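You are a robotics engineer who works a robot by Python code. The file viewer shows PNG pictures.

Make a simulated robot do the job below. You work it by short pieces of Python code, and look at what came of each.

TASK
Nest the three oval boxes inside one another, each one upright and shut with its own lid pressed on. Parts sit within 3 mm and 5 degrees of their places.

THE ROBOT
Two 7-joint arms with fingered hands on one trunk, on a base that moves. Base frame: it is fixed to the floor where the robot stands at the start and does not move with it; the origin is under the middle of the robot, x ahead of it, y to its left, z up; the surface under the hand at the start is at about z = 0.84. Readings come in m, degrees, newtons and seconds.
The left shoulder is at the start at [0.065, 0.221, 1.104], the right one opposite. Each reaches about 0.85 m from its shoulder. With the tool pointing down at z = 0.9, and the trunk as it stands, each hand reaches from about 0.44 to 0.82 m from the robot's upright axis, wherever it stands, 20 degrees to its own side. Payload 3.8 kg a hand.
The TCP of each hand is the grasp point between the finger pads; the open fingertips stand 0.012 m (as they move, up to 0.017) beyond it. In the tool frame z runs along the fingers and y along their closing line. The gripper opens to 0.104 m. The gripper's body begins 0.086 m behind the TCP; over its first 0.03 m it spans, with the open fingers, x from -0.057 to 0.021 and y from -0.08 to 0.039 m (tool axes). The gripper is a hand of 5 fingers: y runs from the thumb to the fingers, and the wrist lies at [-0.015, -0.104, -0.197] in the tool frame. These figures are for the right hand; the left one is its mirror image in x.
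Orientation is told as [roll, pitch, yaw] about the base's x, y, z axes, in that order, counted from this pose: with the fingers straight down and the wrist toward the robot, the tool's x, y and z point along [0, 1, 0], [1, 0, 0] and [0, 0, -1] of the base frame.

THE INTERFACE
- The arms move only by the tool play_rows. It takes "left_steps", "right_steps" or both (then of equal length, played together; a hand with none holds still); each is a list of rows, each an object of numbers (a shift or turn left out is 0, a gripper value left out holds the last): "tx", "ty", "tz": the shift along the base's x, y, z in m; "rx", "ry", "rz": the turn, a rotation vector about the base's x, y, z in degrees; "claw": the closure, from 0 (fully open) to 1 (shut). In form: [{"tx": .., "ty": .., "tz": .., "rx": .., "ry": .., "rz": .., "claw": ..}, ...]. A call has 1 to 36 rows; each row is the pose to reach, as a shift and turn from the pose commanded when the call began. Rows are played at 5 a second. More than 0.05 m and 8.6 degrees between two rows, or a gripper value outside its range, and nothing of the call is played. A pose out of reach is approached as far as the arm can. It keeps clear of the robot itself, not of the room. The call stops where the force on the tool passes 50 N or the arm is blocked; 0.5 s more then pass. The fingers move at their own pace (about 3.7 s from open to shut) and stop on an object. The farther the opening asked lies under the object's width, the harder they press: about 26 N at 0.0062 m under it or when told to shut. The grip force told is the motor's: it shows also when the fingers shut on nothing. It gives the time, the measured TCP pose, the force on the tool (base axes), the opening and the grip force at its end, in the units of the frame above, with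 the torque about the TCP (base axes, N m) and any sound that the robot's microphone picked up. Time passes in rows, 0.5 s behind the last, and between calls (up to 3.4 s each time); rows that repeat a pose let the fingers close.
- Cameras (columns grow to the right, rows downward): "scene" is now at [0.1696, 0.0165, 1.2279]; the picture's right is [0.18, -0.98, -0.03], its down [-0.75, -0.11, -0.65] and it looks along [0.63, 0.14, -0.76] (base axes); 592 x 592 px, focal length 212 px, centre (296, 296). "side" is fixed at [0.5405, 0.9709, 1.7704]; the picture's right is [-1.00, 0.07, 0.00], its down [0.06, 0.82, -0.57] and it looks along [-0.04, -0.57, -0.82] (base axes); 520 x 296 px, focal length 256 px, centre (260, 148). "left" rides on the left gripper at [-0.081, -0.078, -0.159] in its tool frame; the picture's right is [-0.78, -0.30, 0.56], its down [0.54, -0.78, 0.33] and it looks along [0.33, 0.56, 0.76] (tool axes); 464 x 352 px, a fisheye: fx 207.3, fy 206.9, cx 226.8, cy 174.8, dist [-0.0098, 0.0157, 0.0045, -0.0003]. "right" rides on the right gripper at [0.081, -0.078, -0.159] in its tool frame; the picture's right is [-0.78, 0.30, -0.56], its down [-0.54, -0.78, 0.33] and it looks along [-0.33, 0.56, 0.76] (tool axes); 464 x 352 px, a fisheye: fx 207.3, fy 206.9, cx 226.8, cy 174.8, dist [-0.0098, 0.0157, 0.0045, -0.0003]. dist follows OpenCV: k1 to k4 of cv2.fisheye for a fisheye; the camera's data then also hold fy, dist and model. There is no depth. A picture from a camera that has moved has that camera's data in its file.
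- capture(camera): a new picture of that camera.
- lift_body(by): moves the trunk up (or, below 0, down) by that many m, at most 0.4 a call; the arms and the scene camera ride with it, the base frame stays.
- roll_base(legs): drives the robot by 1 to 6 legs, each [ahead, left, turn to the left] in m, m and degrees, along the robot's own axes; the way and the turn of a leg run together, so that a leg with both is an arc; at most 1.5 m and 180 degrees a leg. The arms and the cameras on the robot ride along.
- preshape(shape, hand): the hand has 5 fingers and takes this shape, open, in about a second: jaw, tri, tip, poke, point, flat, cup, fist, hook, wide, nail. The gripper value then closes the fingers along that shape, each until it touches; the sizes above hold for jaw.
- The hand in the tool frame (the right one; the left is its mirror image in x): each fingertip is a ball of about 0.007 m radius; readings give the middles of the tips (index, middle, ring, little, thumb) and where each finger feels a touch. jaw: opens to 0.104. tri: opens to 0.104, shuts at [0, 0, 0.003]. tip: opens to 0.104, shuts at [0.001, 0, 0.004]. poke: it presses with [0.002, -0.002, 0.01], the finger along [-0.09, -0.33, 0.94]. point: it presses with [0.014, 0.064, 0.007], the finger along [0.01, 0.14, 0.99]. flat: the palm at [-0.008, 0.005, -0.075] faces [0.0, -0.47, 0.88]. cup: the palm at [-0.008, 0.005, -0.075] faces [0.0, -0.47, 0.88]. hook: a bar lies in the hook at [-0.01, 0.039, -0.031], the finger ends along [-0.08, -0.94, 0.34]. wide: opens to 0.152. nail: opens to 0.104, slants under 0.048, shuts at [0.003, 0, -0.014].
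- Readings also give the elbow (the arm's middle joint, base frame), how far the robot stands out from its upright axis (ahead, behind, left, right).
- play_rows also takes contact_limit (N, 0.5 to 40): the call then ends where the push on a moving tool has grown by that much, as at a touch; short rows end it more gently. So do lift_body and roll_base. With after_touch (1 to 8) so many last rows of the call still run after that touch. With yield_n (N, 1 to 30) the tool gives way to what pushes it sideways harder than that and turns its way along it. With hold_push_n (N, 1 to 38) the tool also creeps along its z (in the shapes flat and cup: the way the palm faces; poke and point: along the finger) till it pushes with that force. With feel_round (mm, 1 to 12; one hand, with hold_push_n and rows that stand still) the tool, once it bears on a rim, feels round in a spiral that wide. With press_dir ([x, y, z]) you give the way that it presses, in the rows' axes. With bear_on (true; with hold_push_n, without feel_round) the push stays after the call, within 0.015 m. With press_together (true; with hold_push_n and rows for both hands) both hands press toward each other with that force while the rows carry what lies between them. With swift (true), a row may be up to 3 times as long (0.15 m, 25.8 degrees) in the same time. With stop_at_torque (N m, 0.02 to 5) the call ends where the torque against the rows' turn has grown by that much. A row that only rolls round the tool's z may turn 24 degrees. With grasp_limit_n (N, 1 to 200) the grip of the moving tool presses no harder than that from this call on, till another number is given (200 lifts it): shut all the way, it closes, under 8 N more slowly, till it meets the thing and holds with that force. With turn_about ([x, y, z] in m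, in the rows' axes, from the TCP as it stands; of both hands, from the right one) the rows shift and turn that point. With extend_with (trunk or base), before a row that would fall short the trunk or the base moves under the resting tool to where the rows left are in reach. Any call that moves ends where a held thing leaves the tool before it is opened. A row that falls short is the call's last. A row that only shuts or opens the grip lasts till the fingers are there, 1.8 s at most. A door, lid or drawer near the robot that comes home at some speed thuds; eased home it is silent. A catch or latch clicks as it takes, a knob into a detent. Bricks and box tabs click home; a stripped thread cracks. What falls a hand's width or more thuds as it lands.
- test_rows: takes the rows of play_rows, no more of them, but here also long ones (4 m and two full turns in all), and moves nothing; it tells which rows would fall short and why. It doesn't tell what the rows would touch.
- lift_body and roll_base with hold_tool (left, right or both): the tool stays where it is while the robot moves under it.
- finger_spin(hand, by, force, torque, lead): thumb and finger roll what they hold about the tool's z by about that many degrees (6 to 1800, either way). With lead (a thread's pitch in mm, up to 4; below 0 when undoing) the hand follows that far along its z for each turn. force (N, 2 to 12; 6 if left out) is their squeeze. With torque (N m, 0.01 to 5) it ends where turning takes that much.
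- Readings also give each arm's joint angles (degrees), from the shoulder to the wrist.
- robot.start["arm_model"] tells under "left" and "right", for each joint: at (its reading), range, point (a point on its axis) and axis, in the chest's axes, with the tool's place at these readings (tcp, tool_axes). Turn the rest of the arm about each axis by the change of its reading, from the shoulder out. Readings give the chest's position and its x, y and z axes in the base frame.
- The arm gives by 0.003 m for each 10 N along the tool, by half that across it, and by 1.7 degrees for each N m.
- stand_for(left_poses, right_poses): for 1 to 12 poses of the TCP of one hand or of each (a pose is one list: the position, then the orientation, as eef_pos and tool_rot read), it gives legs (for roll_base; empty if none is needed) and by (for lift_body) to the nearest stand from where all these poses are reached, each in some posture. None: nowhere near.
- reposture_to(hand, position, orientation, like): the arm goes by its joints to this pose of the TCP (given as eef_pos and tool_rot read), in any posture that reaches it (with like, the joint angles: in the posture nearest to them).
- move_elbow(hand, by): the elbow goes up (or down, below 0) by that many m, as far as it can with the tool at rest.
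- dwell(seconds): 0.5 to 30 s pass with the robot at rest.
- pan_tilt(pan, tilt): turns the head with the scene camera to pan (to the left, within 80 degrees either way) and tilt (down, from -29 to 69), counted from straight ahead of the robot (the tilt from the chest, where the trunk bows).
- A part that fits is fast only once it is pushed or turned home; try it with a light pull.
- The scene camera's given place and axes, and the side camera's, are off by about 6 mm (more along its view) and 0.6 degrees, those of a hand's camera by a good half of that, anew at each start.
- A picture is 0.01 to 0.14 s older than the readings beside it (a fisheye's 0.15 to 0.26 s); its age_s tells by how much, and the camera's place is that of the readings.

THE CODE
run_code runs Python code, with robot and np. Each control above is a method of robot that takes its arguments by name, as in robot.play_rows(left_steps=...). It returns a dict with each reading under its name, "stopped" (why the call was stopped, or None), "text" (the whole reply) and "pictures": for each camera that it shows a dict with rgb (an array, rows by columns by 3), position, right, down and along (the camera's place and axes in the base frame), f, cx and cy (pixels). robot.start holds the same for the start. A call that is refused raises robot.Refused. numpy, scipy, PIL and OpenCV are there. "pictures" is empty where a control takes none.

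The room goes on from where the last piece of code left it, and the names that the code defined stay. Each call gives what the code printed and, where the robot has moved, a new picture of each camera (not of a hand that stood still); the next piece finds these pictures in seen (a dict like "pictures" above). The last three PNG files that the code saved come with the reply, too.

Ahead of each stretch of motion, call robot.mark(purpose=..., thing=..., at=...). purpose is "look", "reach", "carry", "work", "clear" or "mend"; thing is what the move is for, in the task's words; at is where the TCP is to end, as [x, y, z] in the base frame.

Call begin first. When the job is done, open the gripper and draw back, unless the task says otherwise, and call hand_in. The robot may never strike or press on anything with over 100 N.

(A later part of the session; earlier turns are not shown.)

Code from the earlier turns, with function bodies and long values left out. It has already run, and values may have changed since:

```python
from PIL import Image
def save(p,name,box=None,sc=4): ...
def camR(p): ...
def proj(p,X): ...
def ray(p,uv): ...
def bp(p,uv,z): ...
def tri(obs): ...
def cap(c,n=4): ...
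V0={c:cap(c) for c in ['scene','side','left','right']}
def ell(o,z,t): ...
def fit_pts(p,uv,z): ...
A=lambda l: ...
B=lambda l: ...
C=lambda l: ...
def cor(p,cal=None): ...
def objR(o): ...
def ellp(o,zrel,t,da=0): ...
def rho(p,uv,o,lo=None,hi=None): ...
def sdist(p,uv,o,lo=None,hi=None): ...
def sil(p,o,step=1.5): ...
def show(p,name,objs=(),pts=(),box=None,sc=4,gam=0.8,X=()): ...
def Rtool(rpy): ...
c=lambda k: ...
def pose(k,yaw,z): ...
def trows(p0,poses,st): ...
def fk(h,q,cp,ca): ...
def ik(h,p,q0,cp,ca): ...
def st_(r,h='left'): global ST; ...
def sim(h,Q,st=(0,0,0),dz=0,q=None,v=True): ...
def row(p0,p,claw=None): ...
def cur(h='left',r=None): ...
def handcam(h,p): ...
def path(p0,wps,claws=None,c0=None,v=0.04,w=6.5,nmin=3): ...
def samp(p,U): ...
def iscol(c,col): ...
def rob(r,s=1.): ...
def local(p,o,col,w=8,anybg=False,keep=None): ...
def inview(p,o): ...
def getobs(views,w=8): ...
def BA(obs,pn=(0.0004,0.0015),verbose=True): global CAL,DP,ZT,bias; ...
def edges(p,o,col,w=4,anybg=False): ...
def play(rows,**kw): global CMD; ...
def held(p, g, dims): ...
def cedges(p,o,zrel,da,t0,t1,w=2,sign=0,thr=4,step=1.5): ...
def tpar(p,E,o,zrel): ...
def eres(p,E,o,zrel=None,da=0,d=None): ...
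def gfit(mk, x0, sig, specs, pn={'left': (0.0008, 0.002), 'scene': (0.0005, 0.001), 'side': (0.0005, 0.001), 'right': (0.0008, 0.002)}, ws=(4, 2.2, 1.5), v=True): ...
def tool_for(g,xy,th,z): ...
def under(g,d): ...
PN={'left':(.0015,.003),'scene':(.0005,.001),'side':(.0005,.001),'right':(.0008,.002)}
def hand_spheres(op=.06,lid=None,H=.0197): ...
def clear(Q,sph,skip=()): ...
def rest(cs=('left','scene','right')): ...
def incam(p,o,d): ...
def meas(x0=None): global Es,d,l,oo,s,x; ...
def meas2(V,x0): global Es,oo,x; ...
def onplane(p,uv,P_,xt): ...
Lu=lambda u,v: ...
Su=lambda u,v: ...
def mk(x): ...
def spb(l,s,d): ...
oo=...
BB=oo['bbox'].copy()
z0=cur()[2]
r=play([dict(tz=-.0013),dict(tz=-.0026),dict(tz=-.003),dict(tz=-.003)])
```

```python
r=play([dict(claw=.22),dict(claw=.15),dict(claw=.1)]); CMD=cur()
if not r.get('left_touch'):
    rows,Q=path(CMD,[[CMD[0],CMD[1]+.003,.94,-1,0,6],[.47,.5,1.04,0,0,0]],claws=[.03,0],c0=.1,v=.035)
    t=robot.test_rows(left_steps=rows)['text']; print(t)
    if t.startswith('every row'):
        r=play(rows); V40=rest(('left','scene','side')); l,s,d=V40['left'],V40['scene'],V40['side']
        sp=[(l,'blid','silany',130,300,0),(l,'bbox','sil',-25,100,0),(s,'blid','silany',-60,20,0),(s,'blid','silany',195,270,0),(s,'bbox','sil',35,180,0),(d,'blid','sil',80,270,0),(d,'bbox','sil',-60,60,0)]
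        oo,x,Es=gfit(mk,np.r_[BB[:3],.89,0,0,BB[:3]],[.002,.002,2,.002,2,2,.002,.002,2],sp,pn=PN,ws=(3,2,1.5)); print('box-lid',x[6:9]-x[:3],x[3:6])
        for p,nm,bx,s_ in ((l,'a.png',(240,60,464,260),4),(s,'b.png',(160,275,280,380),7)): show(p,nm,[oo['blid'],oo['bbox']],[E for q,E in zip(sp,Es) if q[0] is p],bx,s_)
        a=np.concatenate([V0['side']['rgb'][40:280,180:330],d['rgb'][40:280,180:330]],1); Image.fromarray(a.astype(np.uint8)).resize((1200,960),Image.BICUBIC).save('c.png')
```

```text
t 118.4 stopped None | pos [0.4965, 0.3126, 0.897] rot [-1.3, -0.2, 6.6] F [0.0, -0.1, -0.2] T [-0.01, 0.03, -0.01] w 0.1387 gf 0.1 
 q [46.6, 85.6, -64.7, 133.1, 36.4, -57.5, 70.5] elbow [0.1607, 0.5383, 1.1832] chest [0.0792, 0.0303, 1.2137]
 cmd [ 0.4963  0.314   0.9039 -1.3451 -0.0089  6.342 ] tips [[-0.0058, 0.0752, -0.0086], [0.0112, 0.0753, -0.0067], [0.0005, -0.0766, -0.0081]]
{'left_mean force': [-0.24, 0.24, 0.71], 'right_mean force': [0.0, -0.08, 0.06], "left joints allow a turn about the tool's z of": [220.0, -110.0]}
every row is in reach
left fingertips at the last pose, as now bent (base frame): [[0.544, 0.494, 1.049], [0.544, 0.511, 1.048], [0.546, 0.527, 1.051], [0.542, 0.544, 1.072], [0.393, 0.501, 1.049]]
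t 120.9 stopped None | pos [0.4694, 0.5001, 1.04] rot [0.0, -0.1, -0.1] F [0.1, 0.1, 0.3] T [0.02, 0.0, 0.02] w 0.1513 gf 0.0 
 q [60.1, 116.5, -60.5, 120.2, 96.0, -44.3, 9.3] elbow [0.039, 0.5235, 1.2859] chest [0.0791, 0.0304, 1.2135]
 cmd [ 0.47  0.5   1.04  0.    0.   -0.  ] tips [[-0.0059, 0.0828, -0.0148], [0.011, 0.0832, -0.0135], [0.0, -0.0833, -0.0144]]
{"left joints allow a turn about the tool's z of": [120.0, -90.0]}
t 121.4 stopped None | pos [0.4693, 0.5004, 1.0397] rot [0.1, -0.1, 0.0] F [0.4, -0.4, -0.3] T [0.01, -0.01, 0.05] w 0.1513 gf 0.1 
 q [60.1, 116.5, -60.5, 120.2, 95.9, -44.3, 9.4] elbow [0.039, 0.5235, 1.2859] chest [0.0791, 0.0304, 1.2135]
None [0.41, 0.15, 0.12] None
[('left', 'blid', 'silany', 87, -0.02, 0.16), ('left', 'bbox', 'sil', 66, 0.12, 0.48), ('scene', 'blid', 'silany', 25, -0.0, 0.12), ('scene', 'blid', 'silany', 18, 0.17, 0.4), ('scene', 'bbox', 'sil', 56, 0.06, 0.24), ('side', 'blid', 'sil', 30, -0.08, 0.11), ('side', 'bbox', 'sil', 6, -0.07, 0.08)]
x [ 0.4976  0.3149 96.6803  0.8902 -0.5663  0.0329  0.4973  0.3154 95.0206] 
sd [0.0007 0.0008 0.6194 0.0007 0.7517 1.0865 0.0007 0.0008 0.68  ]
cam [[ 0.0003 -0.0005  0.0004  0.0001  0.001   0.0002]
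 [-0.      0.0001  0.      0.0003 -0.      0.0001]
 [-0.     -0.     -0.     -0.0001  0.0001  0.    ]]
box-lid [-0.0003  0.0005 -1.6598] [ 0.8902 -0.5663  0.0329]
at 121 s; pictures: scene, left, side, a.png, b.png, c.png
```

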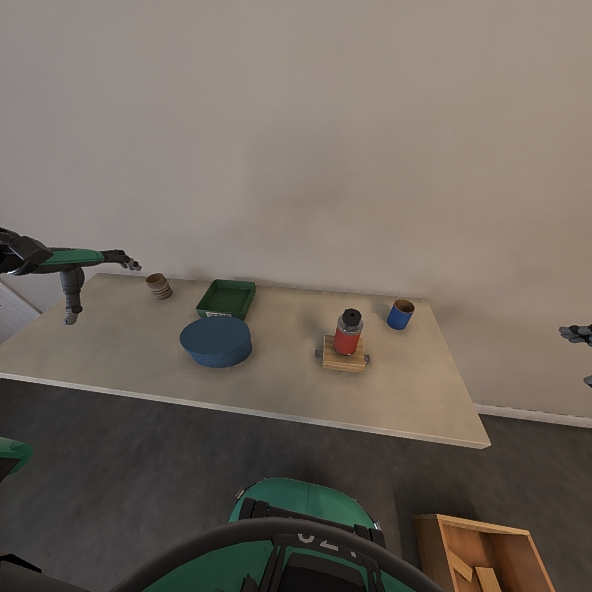

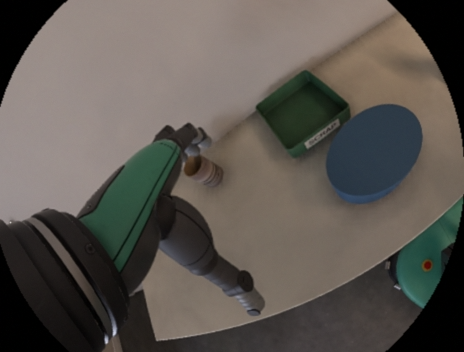

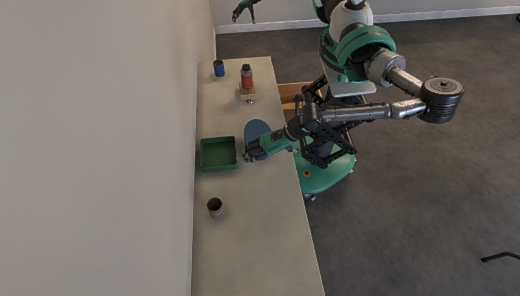

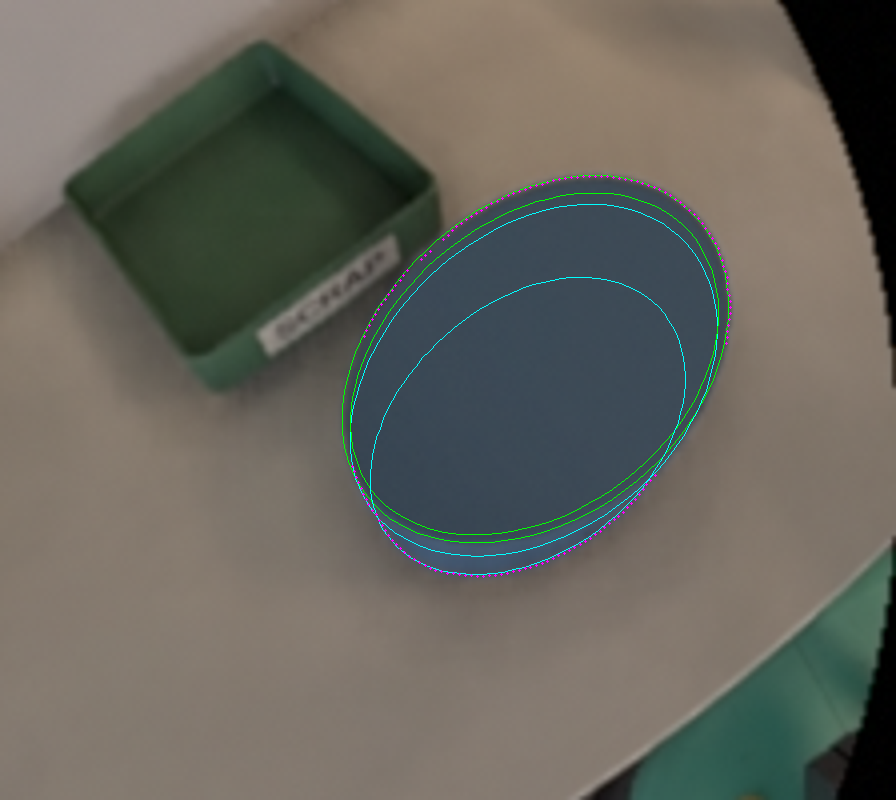

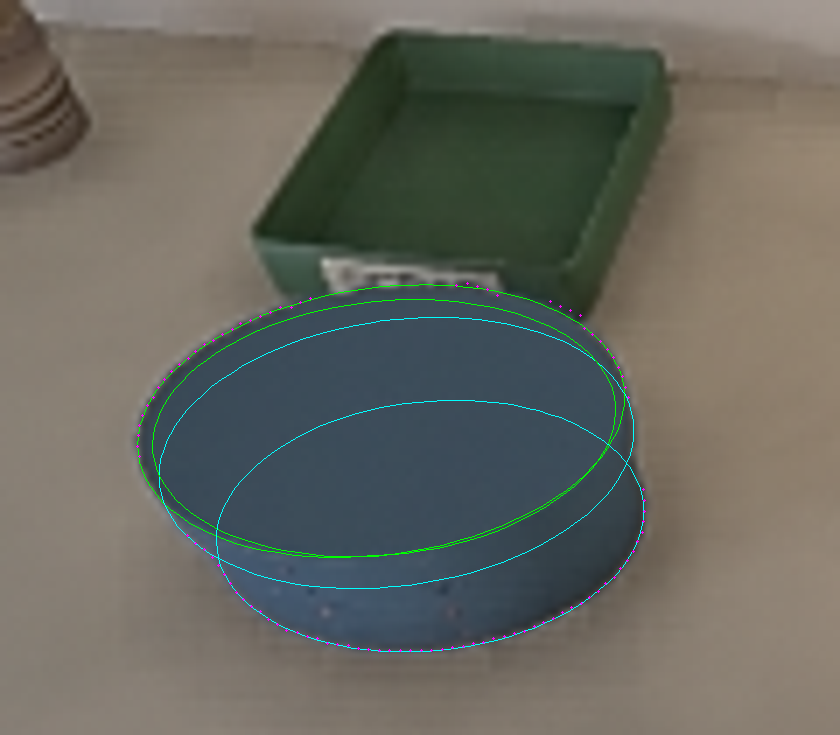

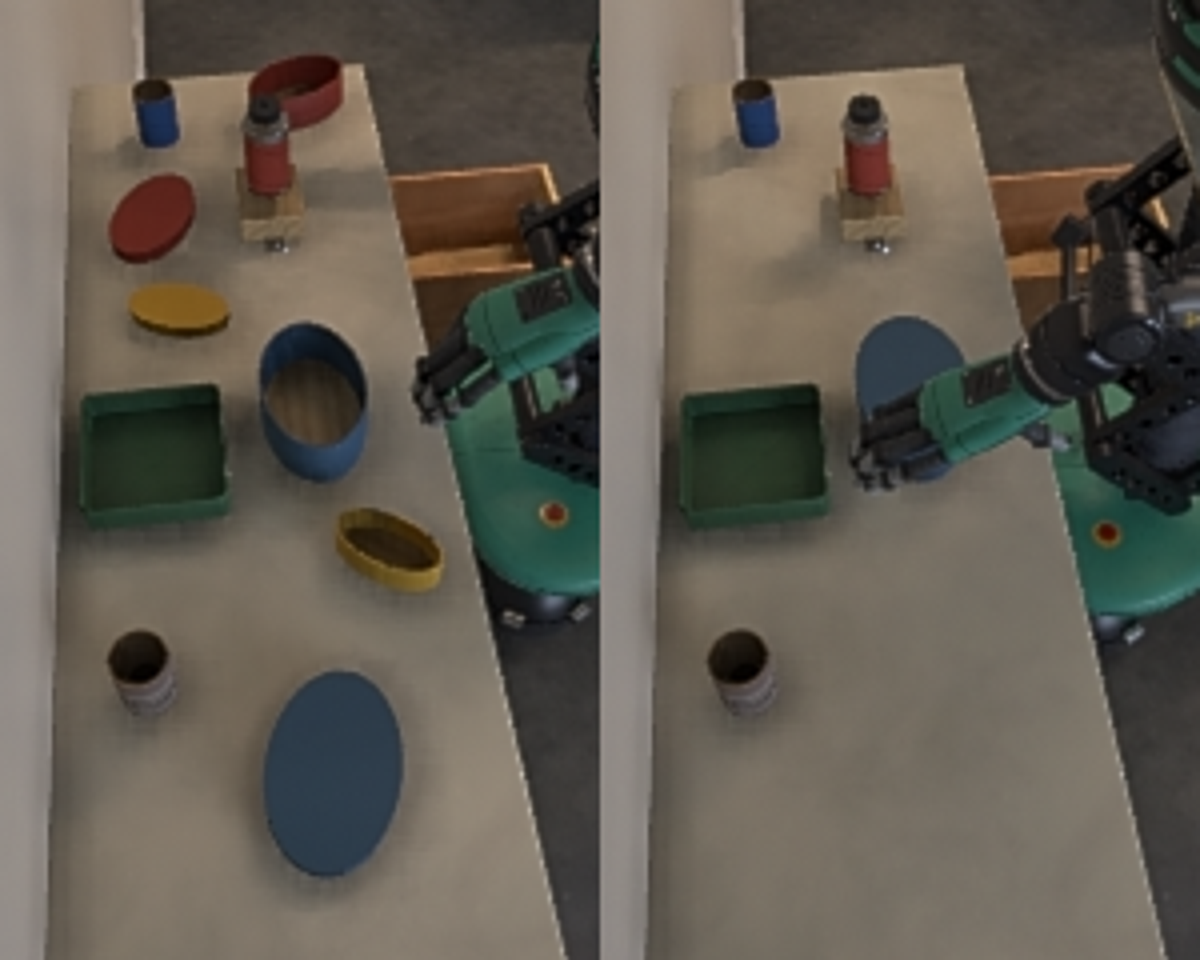

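Request:
hand_in()

```text
Handed in.
```

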